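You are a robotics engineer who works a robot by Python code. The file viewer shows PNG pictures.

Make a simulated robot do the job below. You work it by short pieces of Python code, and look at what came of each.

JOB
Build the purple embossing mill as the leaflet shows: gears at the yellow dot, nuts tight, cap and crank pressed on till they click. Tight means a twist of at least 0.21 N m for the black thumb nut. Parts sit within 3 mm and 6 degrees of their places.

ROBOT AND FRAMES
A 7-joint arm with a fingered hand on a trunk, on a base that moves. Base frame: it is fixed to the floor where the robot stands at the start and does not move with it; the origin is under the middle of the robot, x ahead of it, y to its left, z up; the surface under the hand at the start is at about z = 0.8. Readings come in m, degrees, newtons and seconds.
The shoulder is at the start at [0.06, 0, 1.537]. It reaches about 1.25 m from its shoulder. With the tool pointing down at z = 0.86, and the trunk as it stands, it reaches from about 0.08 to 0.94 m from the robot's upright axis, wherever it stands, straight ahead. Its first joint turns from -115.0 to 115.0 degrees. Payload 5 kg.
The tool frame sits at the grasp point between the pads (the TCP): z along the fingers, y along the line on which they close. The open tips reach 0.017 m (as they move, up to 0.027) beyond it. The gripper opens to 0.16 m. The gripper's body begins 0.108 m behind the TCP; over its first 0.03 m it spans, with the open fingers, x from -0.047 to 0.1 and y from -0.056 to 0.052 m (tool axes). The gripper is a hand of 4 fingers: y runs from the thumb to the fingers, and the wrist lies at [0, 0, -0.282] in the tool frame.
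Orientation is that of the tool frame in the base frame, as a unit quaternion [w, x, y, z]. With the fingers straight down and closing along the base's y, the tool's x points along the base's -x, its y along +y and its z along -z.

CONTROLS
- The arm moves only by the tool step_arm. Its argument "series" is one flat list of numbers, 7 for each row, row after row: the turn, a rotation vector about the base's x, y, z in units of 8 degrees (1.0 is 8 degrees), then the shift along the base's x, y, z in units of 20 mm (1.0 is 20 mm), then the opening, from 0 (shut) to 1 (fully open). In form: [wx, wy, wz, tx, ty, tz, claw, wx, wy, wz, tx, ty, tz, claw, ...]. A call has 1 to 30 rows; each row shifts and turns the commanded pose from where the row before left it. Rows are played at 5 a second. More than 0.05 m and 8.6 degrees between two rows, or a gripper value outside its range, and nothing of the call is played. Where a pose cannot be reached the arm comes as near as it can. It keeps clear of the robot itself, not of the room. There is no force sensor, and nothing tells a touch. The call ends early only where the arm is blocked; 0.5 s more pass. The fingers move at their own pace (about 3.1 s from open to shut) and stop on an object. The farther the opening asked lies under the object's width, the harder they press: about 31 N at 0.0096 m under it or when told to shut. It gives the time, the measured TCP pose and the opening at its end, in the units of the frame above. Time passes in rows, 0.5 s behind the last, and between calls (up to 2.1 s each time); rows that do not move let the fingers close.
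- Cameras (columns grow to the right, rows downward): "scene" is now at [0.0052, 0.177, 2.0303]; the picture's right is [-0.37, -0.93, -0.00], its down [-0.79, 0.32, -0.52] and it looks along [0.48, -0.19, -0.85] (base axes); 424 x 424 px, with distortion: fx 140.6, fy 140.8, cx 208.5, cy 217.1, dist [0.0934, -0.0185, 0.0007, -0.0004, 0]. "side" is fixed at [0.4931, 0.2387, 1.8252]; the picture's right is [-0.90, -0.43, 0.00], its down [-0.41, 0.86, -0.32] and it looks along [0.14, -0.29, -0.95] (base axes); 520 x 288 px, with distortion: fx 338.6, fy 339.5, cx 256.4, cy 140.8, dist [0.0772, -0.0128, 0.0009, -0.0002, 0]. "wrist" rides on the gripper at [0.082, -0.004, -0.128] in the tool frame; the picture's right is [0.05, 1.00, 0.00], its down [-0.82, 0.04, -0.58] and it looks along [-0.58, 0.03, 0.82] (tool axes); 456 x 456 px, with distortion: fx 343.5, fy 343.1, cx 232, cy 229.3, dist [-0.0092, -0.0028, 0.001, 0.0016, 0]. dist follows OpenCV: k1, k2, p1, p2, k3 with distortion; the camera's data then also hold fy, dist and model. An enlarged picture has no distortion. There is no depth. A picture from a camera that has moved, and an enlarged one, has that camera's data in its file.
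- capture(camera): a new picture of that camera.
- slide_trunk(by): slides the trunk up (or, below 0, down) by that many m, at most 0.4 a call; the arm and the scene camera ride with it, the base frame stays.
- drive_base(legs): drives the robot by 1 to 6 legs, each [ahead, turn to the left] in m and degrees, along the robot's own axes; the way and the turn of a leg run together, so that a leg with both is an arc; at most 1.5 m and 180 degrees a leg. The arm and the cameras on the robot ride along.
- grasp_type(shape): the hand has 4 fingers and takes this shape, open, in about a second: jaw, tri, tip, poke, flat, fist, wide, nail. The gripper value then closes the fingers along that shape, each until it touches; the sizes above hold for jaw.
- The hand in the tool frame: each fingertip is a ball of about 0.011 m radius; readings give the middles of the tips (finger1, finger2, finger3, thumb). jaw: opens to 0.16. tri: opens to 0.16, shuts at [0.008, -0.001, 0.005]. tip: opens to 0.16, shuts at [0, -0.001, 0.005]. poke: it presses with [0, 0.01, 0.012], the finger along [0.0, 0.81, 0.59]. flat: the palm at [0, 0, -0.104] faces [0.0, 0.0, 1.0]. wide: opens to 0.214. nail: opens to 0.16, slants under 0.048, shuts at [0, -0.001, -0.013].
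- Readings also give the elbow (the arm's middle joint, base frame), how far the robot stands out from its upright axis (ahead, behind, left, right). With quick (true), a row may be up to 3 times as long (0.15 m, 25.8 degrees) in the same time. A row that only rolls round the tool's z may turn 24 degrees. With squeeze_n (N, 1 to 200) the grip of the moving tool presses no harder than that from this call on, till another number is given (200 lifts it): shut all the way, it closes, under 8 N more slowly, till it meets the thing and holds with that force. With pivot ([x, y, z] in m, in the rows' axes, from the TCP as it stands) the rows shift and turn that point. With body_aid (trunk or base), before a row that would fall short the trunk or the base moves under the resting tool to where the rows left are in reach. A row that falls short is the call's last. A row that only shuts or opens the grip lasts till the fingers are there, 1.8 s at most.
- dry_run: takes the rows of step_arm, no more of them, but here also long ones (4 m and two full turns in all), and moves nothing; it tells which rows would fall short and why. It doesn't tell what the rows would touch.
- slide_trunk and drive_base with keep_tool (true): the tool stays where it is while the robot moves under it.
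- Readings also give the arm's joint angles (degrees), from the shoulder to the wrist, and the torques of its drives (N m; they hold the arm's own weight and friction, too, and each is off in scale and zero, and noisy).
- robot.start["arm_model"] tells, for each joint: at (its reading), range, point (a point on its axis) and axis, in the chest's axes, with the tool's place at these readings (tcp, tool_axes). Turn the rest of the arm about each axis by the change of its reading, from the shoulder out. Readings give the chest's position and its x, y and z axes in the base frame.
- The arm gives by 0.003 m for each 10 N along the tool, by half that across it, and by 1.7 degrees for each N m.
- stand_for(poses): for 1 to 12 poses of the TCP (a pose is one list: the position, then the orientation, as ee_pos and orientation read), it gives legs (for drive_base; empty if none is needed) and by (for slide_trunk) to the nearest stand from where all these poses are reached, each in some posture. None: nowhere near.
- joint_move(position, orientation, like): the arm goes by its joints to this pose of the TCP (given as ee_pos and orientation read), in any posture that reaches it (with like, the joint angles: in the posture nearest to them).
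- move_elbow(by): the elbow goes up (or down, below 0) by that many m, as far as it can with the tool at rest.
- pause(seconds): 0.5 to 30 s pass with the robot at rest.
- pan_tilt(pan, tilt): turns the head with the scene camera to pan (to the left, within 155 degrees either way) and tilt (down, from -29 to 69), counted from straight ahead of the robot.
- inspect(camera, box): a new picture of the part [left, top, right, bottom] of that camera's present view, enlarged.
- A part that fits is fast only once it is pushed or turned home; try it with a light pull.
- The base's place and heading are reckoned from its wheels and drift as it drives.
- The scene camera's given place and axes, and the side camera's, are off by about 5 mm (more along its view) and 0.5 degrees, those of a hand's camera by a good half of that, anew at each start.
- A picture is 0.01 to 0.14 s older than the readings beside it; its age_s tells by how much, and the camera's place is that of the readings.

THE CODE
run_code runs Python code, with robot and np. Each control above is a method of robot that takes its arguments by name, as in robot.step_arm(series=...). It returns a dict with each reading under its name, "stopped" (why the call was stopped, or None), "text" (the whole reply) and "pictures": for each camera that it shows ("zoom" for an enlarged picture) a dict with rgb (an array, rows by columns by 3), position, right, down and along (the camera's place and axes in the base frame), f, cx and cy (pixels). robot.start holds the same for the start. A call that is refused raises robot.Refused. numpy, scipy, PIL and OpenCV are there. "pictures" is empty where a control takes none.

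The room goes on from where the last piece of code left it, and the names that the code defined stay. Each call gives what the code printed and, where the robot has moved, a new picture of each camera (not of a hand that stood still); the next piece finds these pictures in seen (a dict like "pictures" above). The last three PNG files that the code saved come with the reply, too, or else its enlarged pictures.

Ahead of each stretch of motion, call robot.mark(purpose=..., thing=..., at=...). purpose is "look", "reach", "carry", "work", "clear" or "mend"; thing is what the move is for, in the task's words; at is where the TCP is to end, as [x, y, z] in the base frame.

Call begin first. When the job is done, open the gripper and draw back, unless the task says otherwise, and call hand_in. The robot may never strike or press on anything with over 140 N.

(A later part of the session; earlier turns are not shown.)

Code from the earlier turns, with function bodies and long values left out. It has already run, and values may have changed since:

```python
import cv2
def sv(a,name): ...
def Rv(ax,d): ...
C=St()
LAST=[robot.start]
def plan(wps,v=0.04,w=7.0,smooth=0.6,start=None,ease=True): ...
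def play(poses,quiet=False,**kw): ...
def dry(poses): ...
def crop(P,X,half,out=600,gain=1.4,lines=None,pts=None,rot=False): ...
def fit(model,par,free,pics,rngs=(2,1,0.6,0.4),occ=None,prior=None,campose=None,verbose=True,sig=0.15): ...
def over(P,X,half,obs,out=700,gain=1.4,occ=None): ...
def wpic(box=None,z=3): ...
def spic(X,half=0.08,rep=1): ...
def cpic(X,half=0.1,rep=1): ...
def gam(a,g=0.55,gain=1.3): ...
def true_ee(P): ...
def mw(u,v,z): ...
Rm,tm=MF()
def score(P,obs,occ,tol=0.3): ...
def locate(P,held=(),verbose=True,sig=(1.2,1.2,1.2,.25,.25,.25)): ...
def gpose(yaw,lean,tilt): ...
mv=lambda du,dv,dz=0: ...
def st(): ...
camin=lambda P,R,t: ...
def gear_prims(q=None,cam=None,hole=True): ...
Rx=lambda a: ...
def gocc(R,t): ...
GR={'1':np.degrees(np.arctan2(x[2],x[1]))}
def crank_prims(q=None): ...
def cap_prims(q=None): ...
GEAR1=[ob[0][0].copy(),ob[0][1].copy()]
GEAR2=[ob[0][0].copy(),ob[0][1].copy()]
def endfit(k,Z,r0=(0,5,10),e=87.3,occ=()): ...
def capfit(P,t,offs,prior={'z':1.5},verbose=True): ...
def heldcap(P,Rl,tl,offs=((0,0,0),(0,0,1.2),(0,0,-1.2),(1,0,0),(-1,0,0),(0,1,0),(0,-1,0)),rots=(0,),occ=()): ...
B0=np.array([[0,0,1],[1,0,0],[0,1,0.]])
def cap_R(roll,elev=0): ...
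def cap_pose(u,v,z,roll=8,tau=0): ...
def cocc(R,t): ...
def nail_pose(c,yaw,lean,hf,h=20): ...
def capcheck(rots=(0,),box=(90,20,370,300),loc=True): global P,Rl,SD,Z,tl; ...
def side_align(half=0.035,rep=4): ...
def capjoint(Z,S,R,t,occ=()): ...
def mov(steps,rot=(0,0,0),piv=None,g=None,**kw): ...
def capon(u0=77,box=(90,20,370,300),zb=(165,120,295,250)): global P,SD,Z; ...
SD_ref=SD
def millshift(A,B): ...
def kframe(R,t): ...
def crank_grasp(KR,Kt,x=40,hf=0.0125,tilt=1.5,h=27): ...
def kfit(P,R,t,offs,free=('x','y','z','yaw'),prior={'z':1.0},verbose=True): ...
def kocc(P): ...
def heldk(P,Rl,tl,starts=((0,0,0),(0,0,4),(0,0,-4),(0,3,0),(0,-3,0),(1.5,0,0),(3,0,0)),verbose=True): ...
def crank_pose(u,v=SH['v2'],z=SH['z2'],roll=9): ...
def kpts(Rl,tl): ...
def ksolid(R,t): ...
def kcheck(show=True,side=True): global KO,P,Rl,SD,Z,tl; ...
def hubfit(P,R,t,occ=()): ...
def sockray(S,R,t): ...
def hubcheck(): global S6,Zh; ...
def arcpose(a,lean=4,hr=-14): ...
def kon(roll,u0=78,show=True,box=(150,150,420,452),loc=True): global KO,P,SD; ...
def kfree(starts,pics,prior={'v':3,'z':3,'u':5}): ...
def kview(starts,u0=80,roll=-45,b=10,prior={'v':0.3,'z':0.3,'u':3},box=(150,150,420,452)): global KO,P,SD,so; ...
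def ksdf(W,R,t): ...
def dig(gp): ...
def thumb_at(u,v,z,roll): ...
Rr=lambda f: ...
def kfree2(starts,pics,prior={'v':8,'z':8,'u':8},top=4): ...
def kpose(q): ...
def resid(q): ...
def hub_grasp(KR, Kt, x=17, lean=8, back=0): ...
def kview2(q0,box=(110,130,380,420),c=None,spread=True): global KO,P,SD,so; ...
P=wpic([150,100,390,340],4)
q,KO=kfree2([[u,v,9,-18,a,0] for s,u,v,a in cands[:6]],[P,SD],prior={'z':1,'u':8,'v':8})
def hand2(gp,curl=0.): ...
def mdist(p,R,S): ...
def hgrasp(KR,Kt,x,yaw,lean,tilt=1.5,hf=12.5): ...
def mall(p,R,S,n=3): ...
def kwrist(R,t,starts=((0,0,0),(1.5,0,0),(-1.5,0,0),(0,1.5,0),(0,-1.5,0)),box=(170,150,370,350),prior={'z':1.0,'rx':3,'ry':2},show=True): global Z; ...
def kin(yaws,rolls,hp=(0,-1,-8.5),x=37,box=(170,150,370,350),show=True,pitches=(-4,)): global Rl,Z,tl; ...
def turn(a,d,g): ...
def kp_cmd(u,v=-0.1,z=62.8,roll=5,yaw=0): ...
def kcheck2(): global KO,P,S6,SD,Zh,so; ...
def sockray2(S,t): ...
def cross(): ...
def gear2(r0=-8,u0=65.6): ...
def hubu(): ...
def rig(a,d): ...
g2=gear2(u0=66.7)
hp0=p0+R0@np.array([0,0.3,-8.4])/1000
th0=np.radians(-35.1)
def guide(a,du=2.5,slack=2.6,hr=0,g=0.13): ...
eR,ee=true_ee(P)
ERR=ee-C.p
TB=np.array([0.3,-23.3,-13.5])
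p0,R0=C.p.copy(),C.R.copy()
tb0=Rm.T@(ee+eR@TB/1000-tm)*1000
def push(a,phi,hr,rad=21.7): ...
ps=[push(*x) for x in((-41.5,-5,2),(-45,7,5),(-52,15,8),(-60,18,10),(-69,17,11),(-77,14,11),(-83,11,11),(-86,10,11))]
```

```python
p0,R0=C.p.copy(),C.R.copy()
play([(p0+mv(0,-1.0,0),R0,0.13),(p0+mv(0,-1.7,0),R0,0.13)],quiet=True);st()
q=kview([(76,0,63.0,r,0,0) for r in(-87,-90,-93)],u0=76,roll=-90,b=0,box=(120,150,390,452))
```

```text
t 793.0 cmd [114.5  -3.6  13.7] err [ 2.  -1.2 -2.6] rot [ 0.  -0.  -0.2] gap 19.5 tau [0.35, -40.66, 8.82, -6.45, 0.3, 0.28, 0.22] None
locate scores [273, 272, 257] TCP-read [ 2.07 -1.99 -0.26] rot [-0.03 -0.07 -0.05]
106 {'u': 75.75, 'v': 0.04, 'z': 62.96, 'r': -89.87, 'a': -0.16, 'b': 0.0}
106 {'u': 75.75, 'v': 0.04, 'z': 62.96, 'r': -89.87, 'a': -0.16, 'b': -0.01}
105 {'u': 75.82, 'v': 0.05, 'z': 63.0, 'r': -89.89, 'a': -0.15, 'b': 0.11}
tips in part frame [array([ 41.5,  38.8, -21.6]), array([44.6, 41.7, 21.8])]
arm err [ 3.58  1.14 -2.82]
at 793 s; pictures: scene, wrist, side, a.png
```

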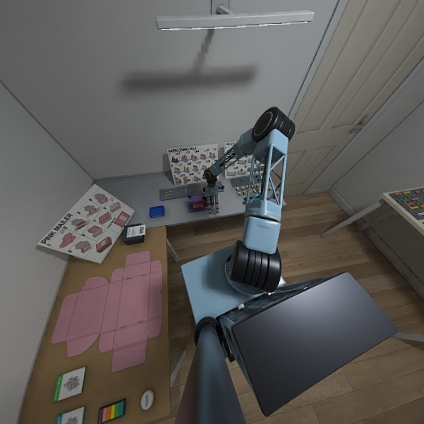

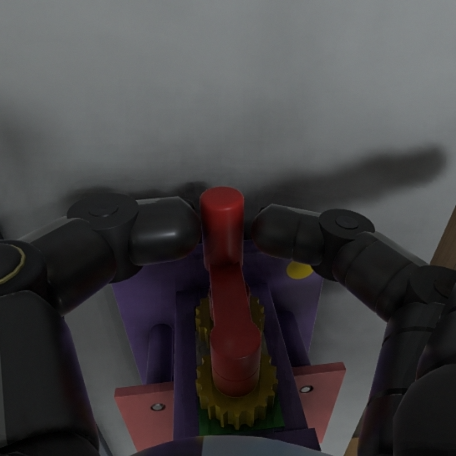

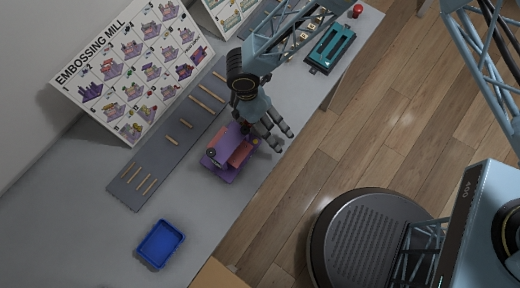

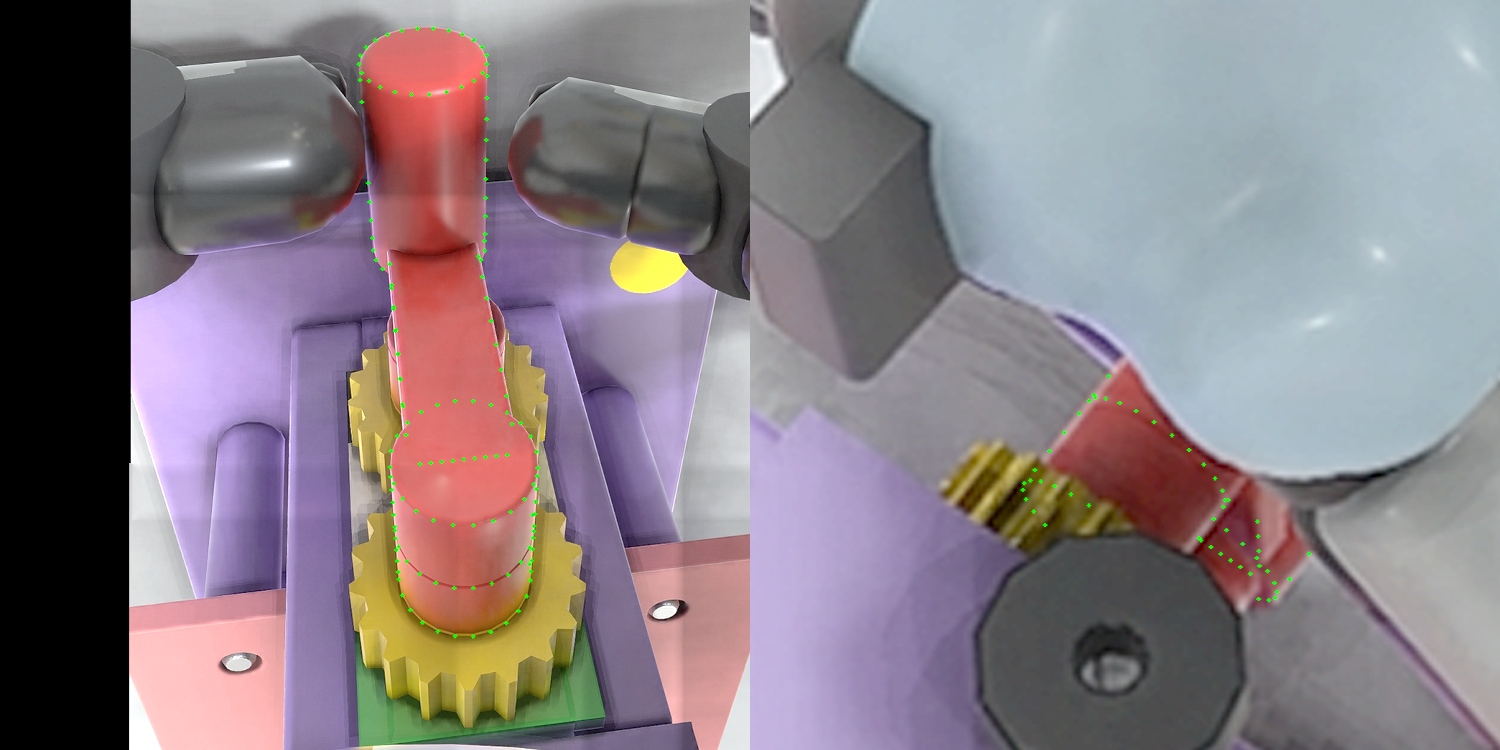

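```python
p0,R0=C.p.copy(),C.R.copy();RF=gpose(80.25,20,0);pF=mw(200,-15,135)
ps=[(p0+mv(0.3,1.0,0.3),R0,0.22),(p0+mv(1.5,1.5,2),R0,0.3)]
ps+=plan([(p0+mv(14,1.5,24),R0,0.5,0.014),(mw(165,-10,90),gpose(80.25,12,0),0.85),(pF,RF,1.0)],v=0.03,w=5,start=ps[-1])
KR,Kt=KO[0][:2];ERR=mv(3.5,1,-2.6)
for (p,R,g),gp in zip(ps,[24,30]+[36]*20):
    S=hand2(gp,0.3);print(np.round(Rm.T@(p-tm)*1000),mdist(p+ERR,R,S)[:2],'crank %.1f'%(ksdf(p+ERR+(R@S[:20,:3].T).T/1000,KR,Kt)-S[:20,3]).min())
dry(ps)
robot.mark(purpose='clear',thing='red crank',at=[float(x) for x in pF])
play(ps+[(pF,RF,1.0)],quiet=True,squeeze_n=200);st();print(LAST[0]['grip_width'])
P=wpic([100,90,370,360],4);sv(gam(P.rgb,0.8),'a.png')
SD=spic(mw(20,0,40),0.125,3);sv(gam(crop(SD,mw(20,0,40),0.12,1000,1.2),0.85),'b.png')
```

```text
[115.  -3.  14.] (9.7, 'nut') crank 3.3
[116.  -2.  16.] (11.0, 'nut') crank 7.0
[120.  -2.  22.] (16.4, 'nut') crank 11.6
[126.  -2.  33.] (26.7, 'nut') crank 15.5
[135.  -4.  47.] (44.1, (83.5, -0.3, 32)) crank 26.5
[147.  -6.  65.] (56.4, (77, 0, 63.6)) crank 43.7
[160.  -9.  83.] (71.9, (77, 0, 63.6)) crank 59.6
[175. -11. 103.] (93.1, (77, 0, 63.6)) crank 80.9
[190. -14. 123.] (116.3, (77, 0, 63.6)) crank 104.2
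[199. -15. 134.] (129.3, (77, 0, 63.6)) crank 117.2
[200. -15. 135.] (131.0, (77, 0, 63.6)) crank 119.0
11 rows: every row is in reach
t 796.3 cmd [200. -15. 135.] err [ 1.7 -0.7 -1.3] rot [ 0.3  0.3 -0.3] gap 96.5 tau [-0.28, -37.06, 14.25, -5.58, 0.5, -0.09, 0.16] None
0.1
at 797 s; pictures: scene, wrist, side, a.png, b.png
```

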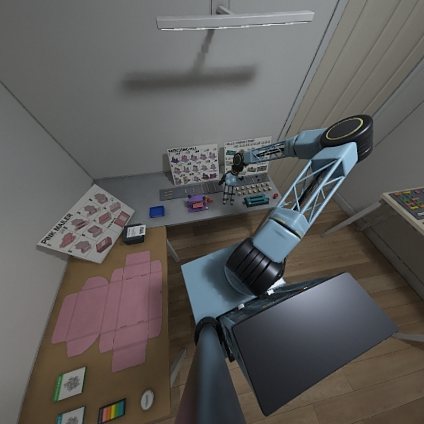

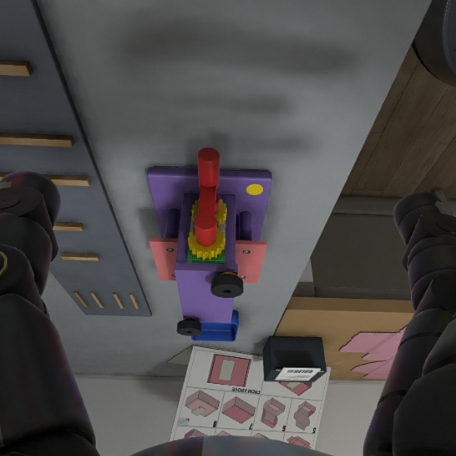

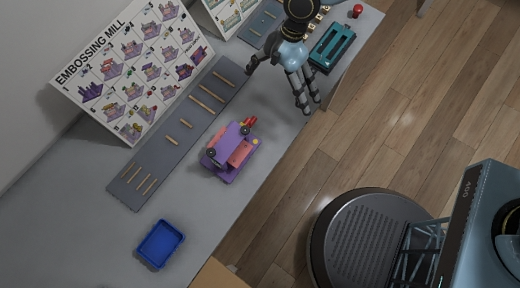

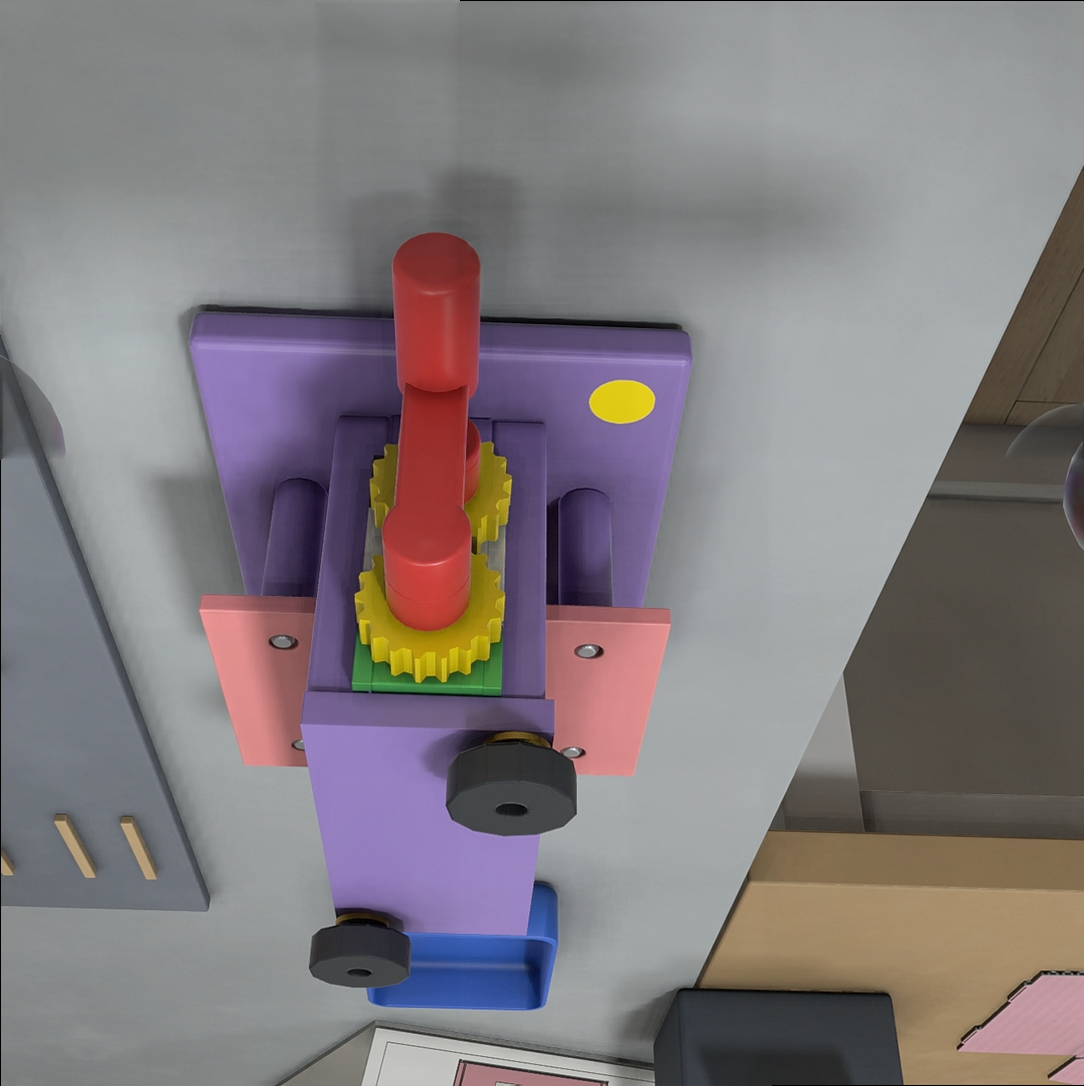

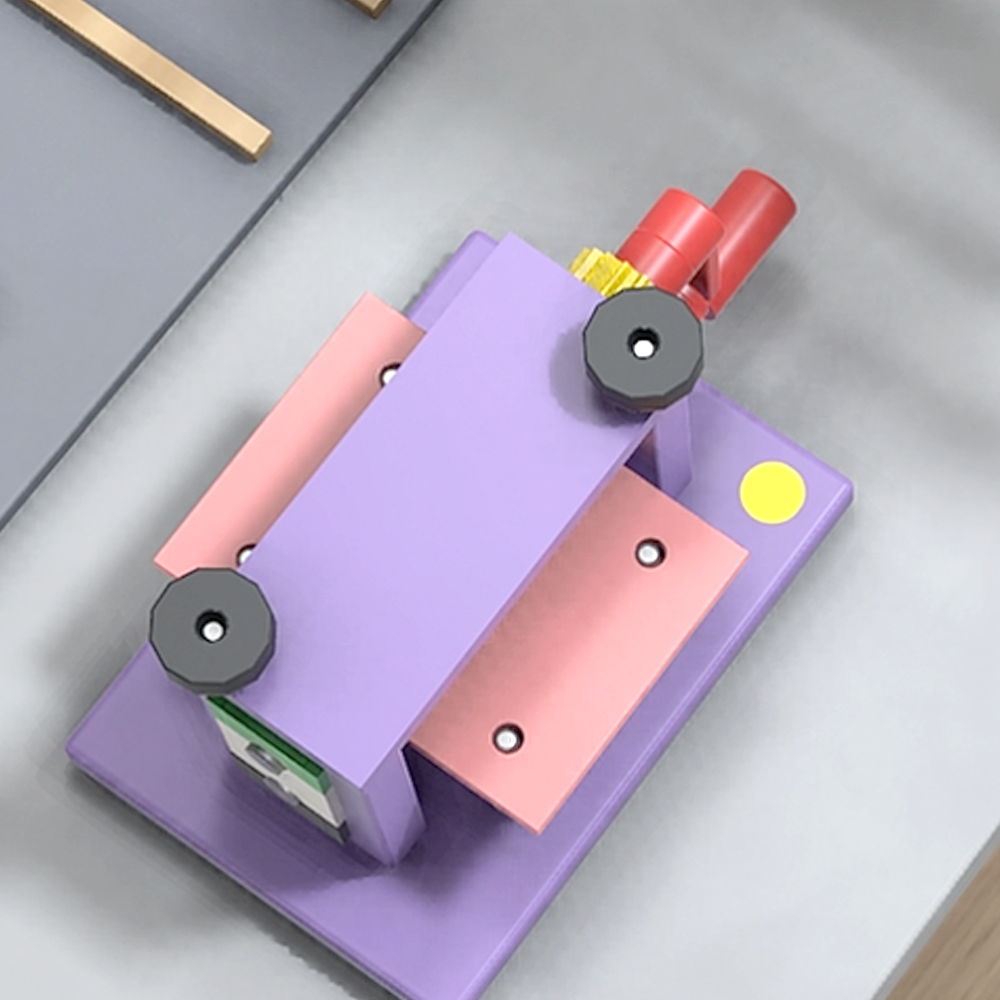

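```python
P=wpic([135,135,285,345],5);G=gocc(*GEAR1)+gocc(*GEAR2)+cocc(cap_R(0),mw(76,-0.3,32))
locate(P,ksolid(Rm@Rx(-90),mw(76,0,63))+G);SD=spic(mw(90,0,45),0.06,6);so=[(Rm,tm,[('scyl',(55.15,-19.25,96),2,15,8)])]
q,KO=kfree([(76,0,63,r,0,0) for r in(-86,-90,-94)],[P,SD],{'v':0.5,'z':0.3,'u':3})
oc=ksolid(*KO[0][:2])
for k,z in(('1',32.1),('2',62.9)):
    res=[]
    for a in np.arange(0,20,2.5):
      for u0 in(66,67.3):
        Rg=Rm@Rx(a)@B0;pr=gear_prims(cam=camin(P,Rg,mw(66,0,z)),hole=False);o2=oc+cocc(cap_R(0),mw(76,-0.3,32))+(gocc(*GEAR2) if k=='1' else [])
        m=lambda q:[(Rv(Rm[:,0],q['r'])@Rg,mw(q['u'],q['v'],z),pr)]
        q=fit(m,dict(u=u0,v=0,r=0),['u','v','r'],[P],rngs=(1.2,0.7,0.5,0.3),occ=o2,verbose=False);res.append((score(P,m(q),o2),q))
    res.sort(key=lambda x:-x[0]);print('gear',k,[(round(s),round(float(q['u']),2),round(float(q['v']),2)) for s,q in res[:2]])
capo=[(cap_R(0),mw(76.4,-0.3,32.1),cap_prims())]
S1_=spic(mw(88,0,32),0.035,6);millshift(SD_ref,S1_)
c=mw(55.15,-19.25,103);n=np.hstack([gam(crop(SD_ref,c,0.02,400,1.3),0.8),gam(crop(S1_,c,0.02,400,1.3),0.8)])
SC=cpic(mw(60,0,45),0.08,8)
sv(np.vstack([np.hstack([gam(over(P,mw(82,0,40),0.03,capo,800,1.4,occ=oc),0.8),gam(crop(SC,mw(60,0,45),0.07,800,1.4),0.8)]),np.hstack([n,np.zeros((400,800,3),np.uint8)])]),'a.png')
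now=robot.capture(camera='side')['pictures']['side']['rgb'];st0=robot.start['pictures']['side']['rgb']
sv(np.vstack([cv2.resize(st0,(1300,720),interpolation=cv2.INTER_CUBIC),cv2.resize(now,(1300,720),interpolation=cv2.INTER_CUBIC)]),'b.png')
```

```text
locate scores [595, 594, 594] TCP-read [ 0.53 -2.44 -1.04] rot [-0.12 -0.1   0.09]
100 {'u': 75.21, 'v': 0.07, 'z': 62.66, 'r': -89.85, 'a': -0.28, 'b': -0.05}
100 {'u': 75.24, 'v': 0.06, 'z': 62.65, 'r': -89.84, 'a': -0.26, 'b': 0.01}
99 {'u': 75.3, 'v': 0.06, 'z': 62.7, 'r': -89.86, 'a': -0.23, 'b': 0.1}
gear 1 [(71, 67.48, -1.14), (71, 67.48, -1.14)]
gear 2 [(128, 66.32, -0.3), (128, 66.33, -0.3)]
mill shift mm [0.   0.02]
at 797 s; pictures: a.png, b.png
```

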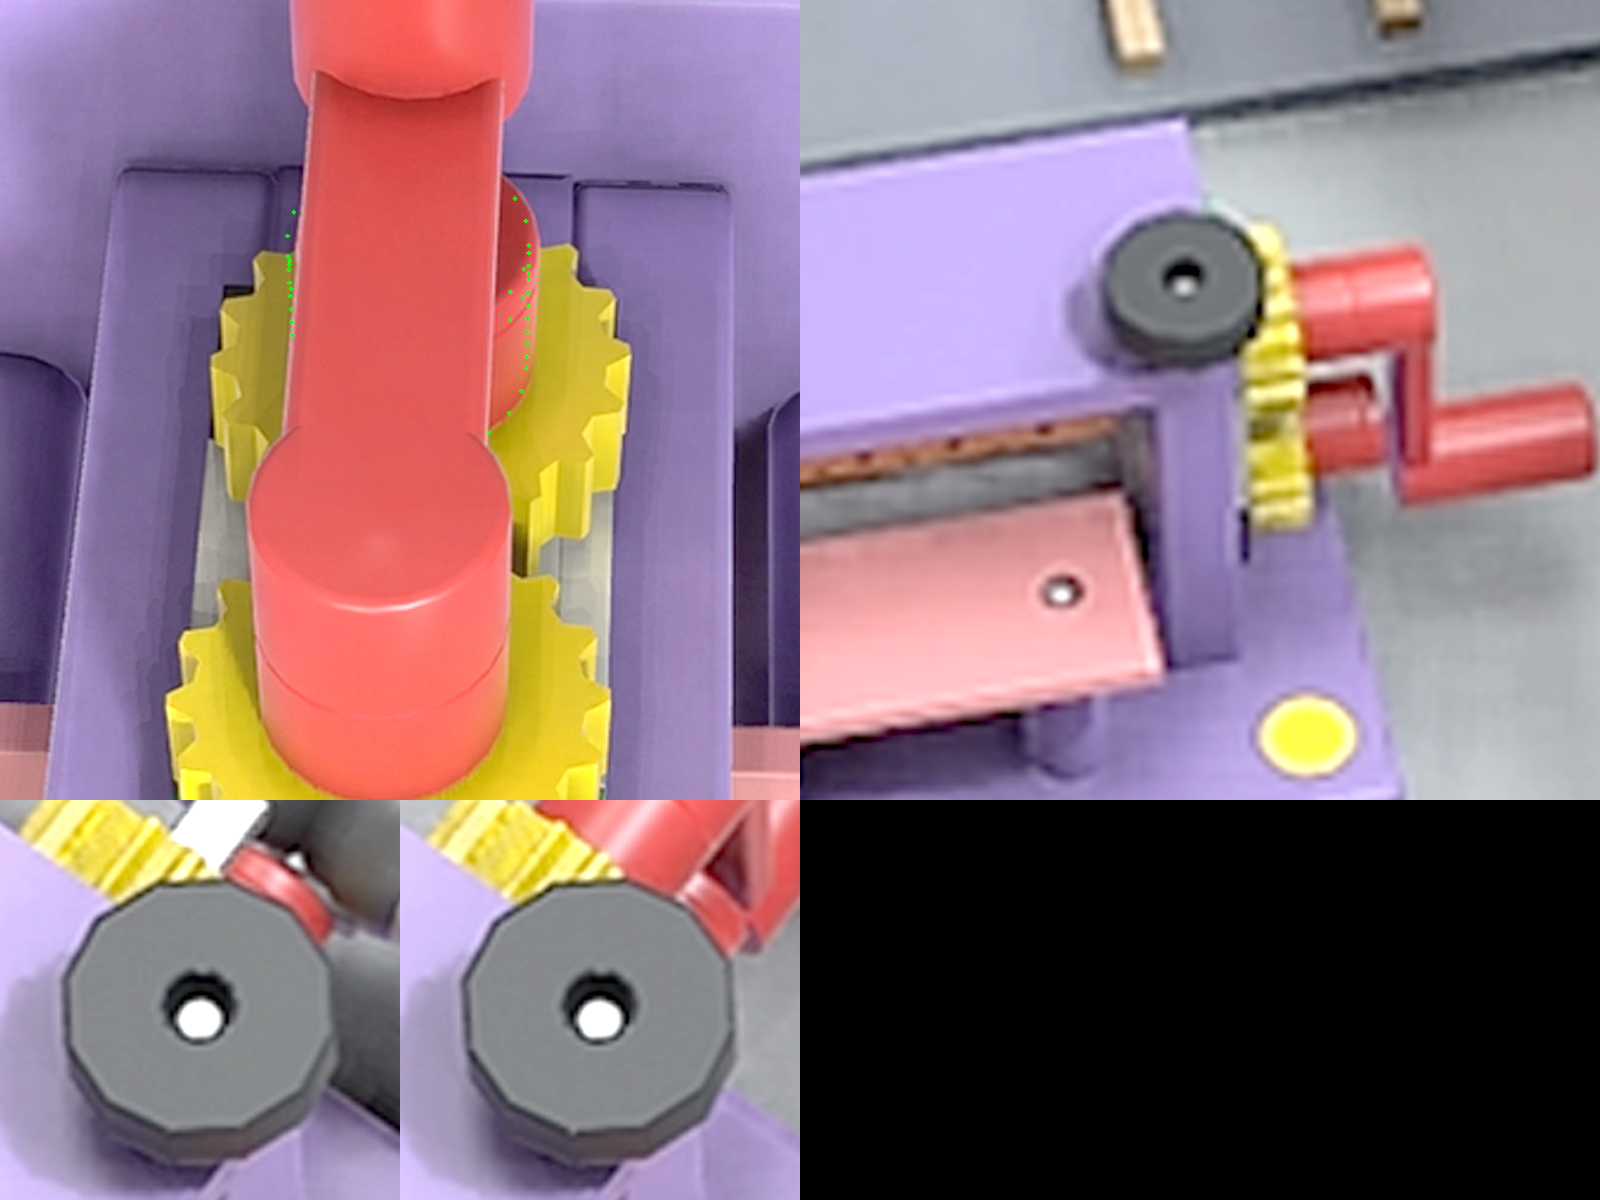

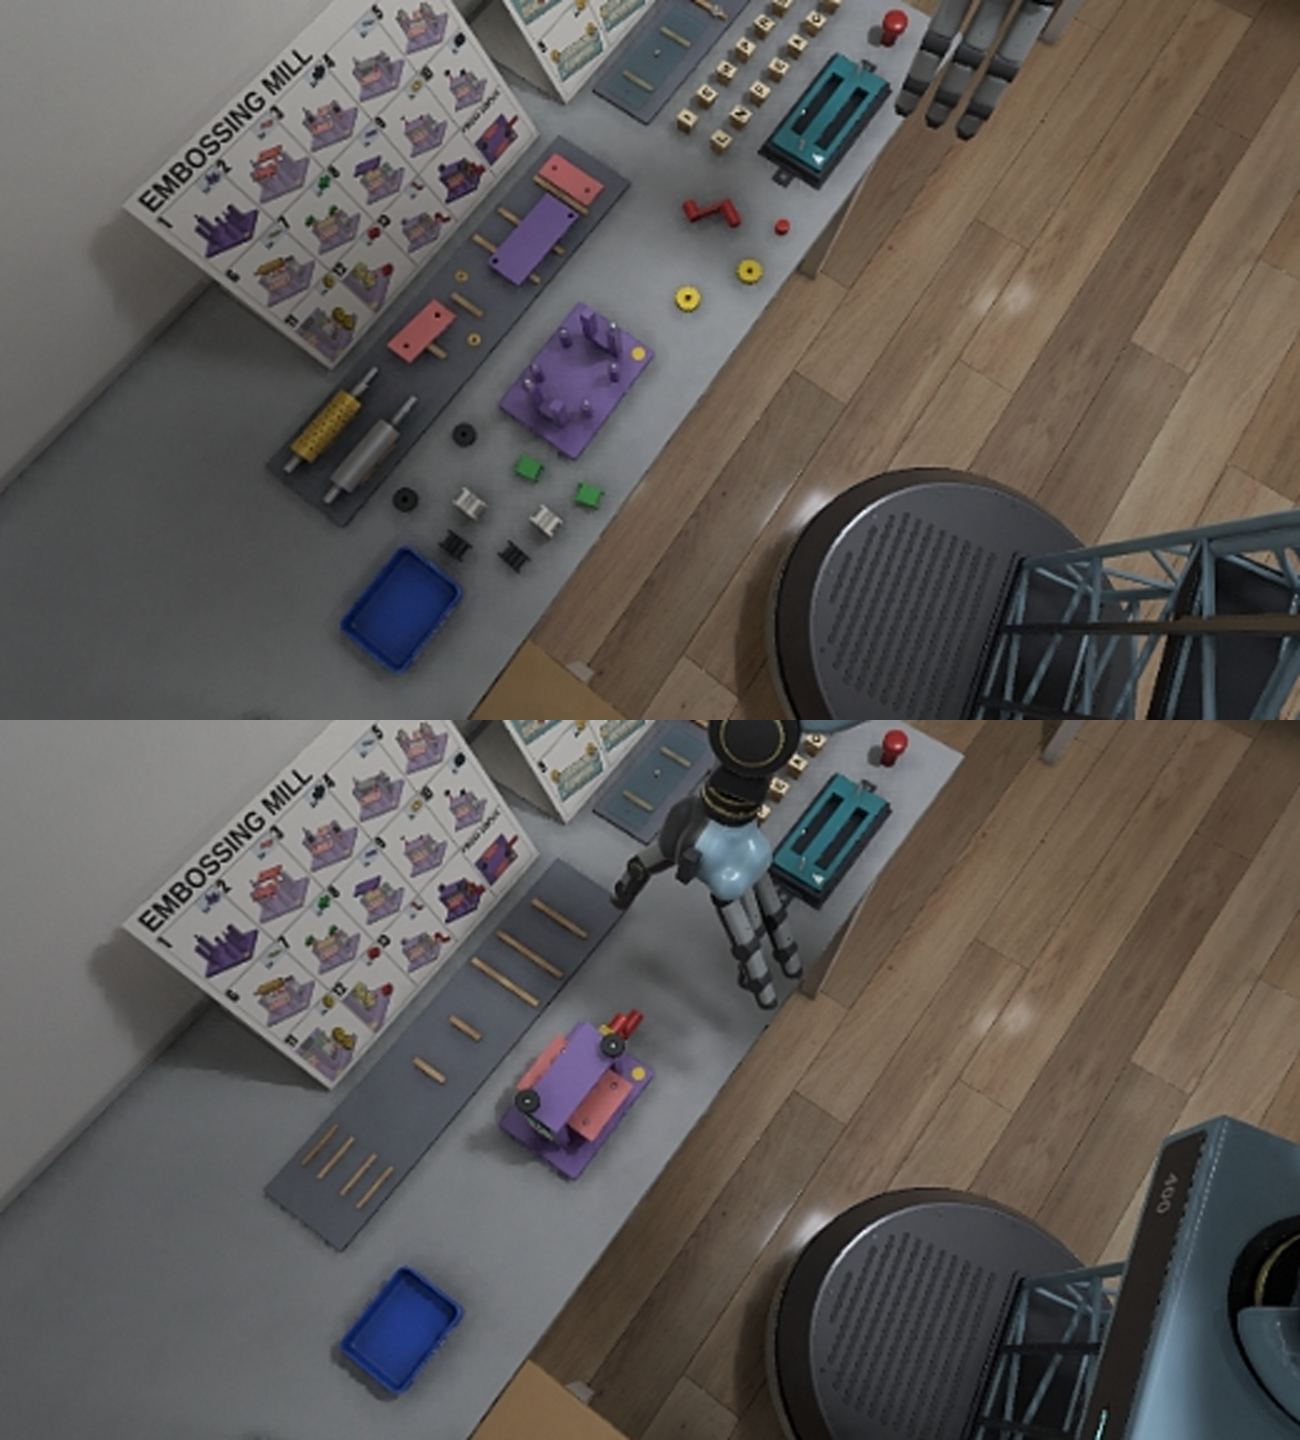

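Request:
hand_in()

```text
Handed in.
```

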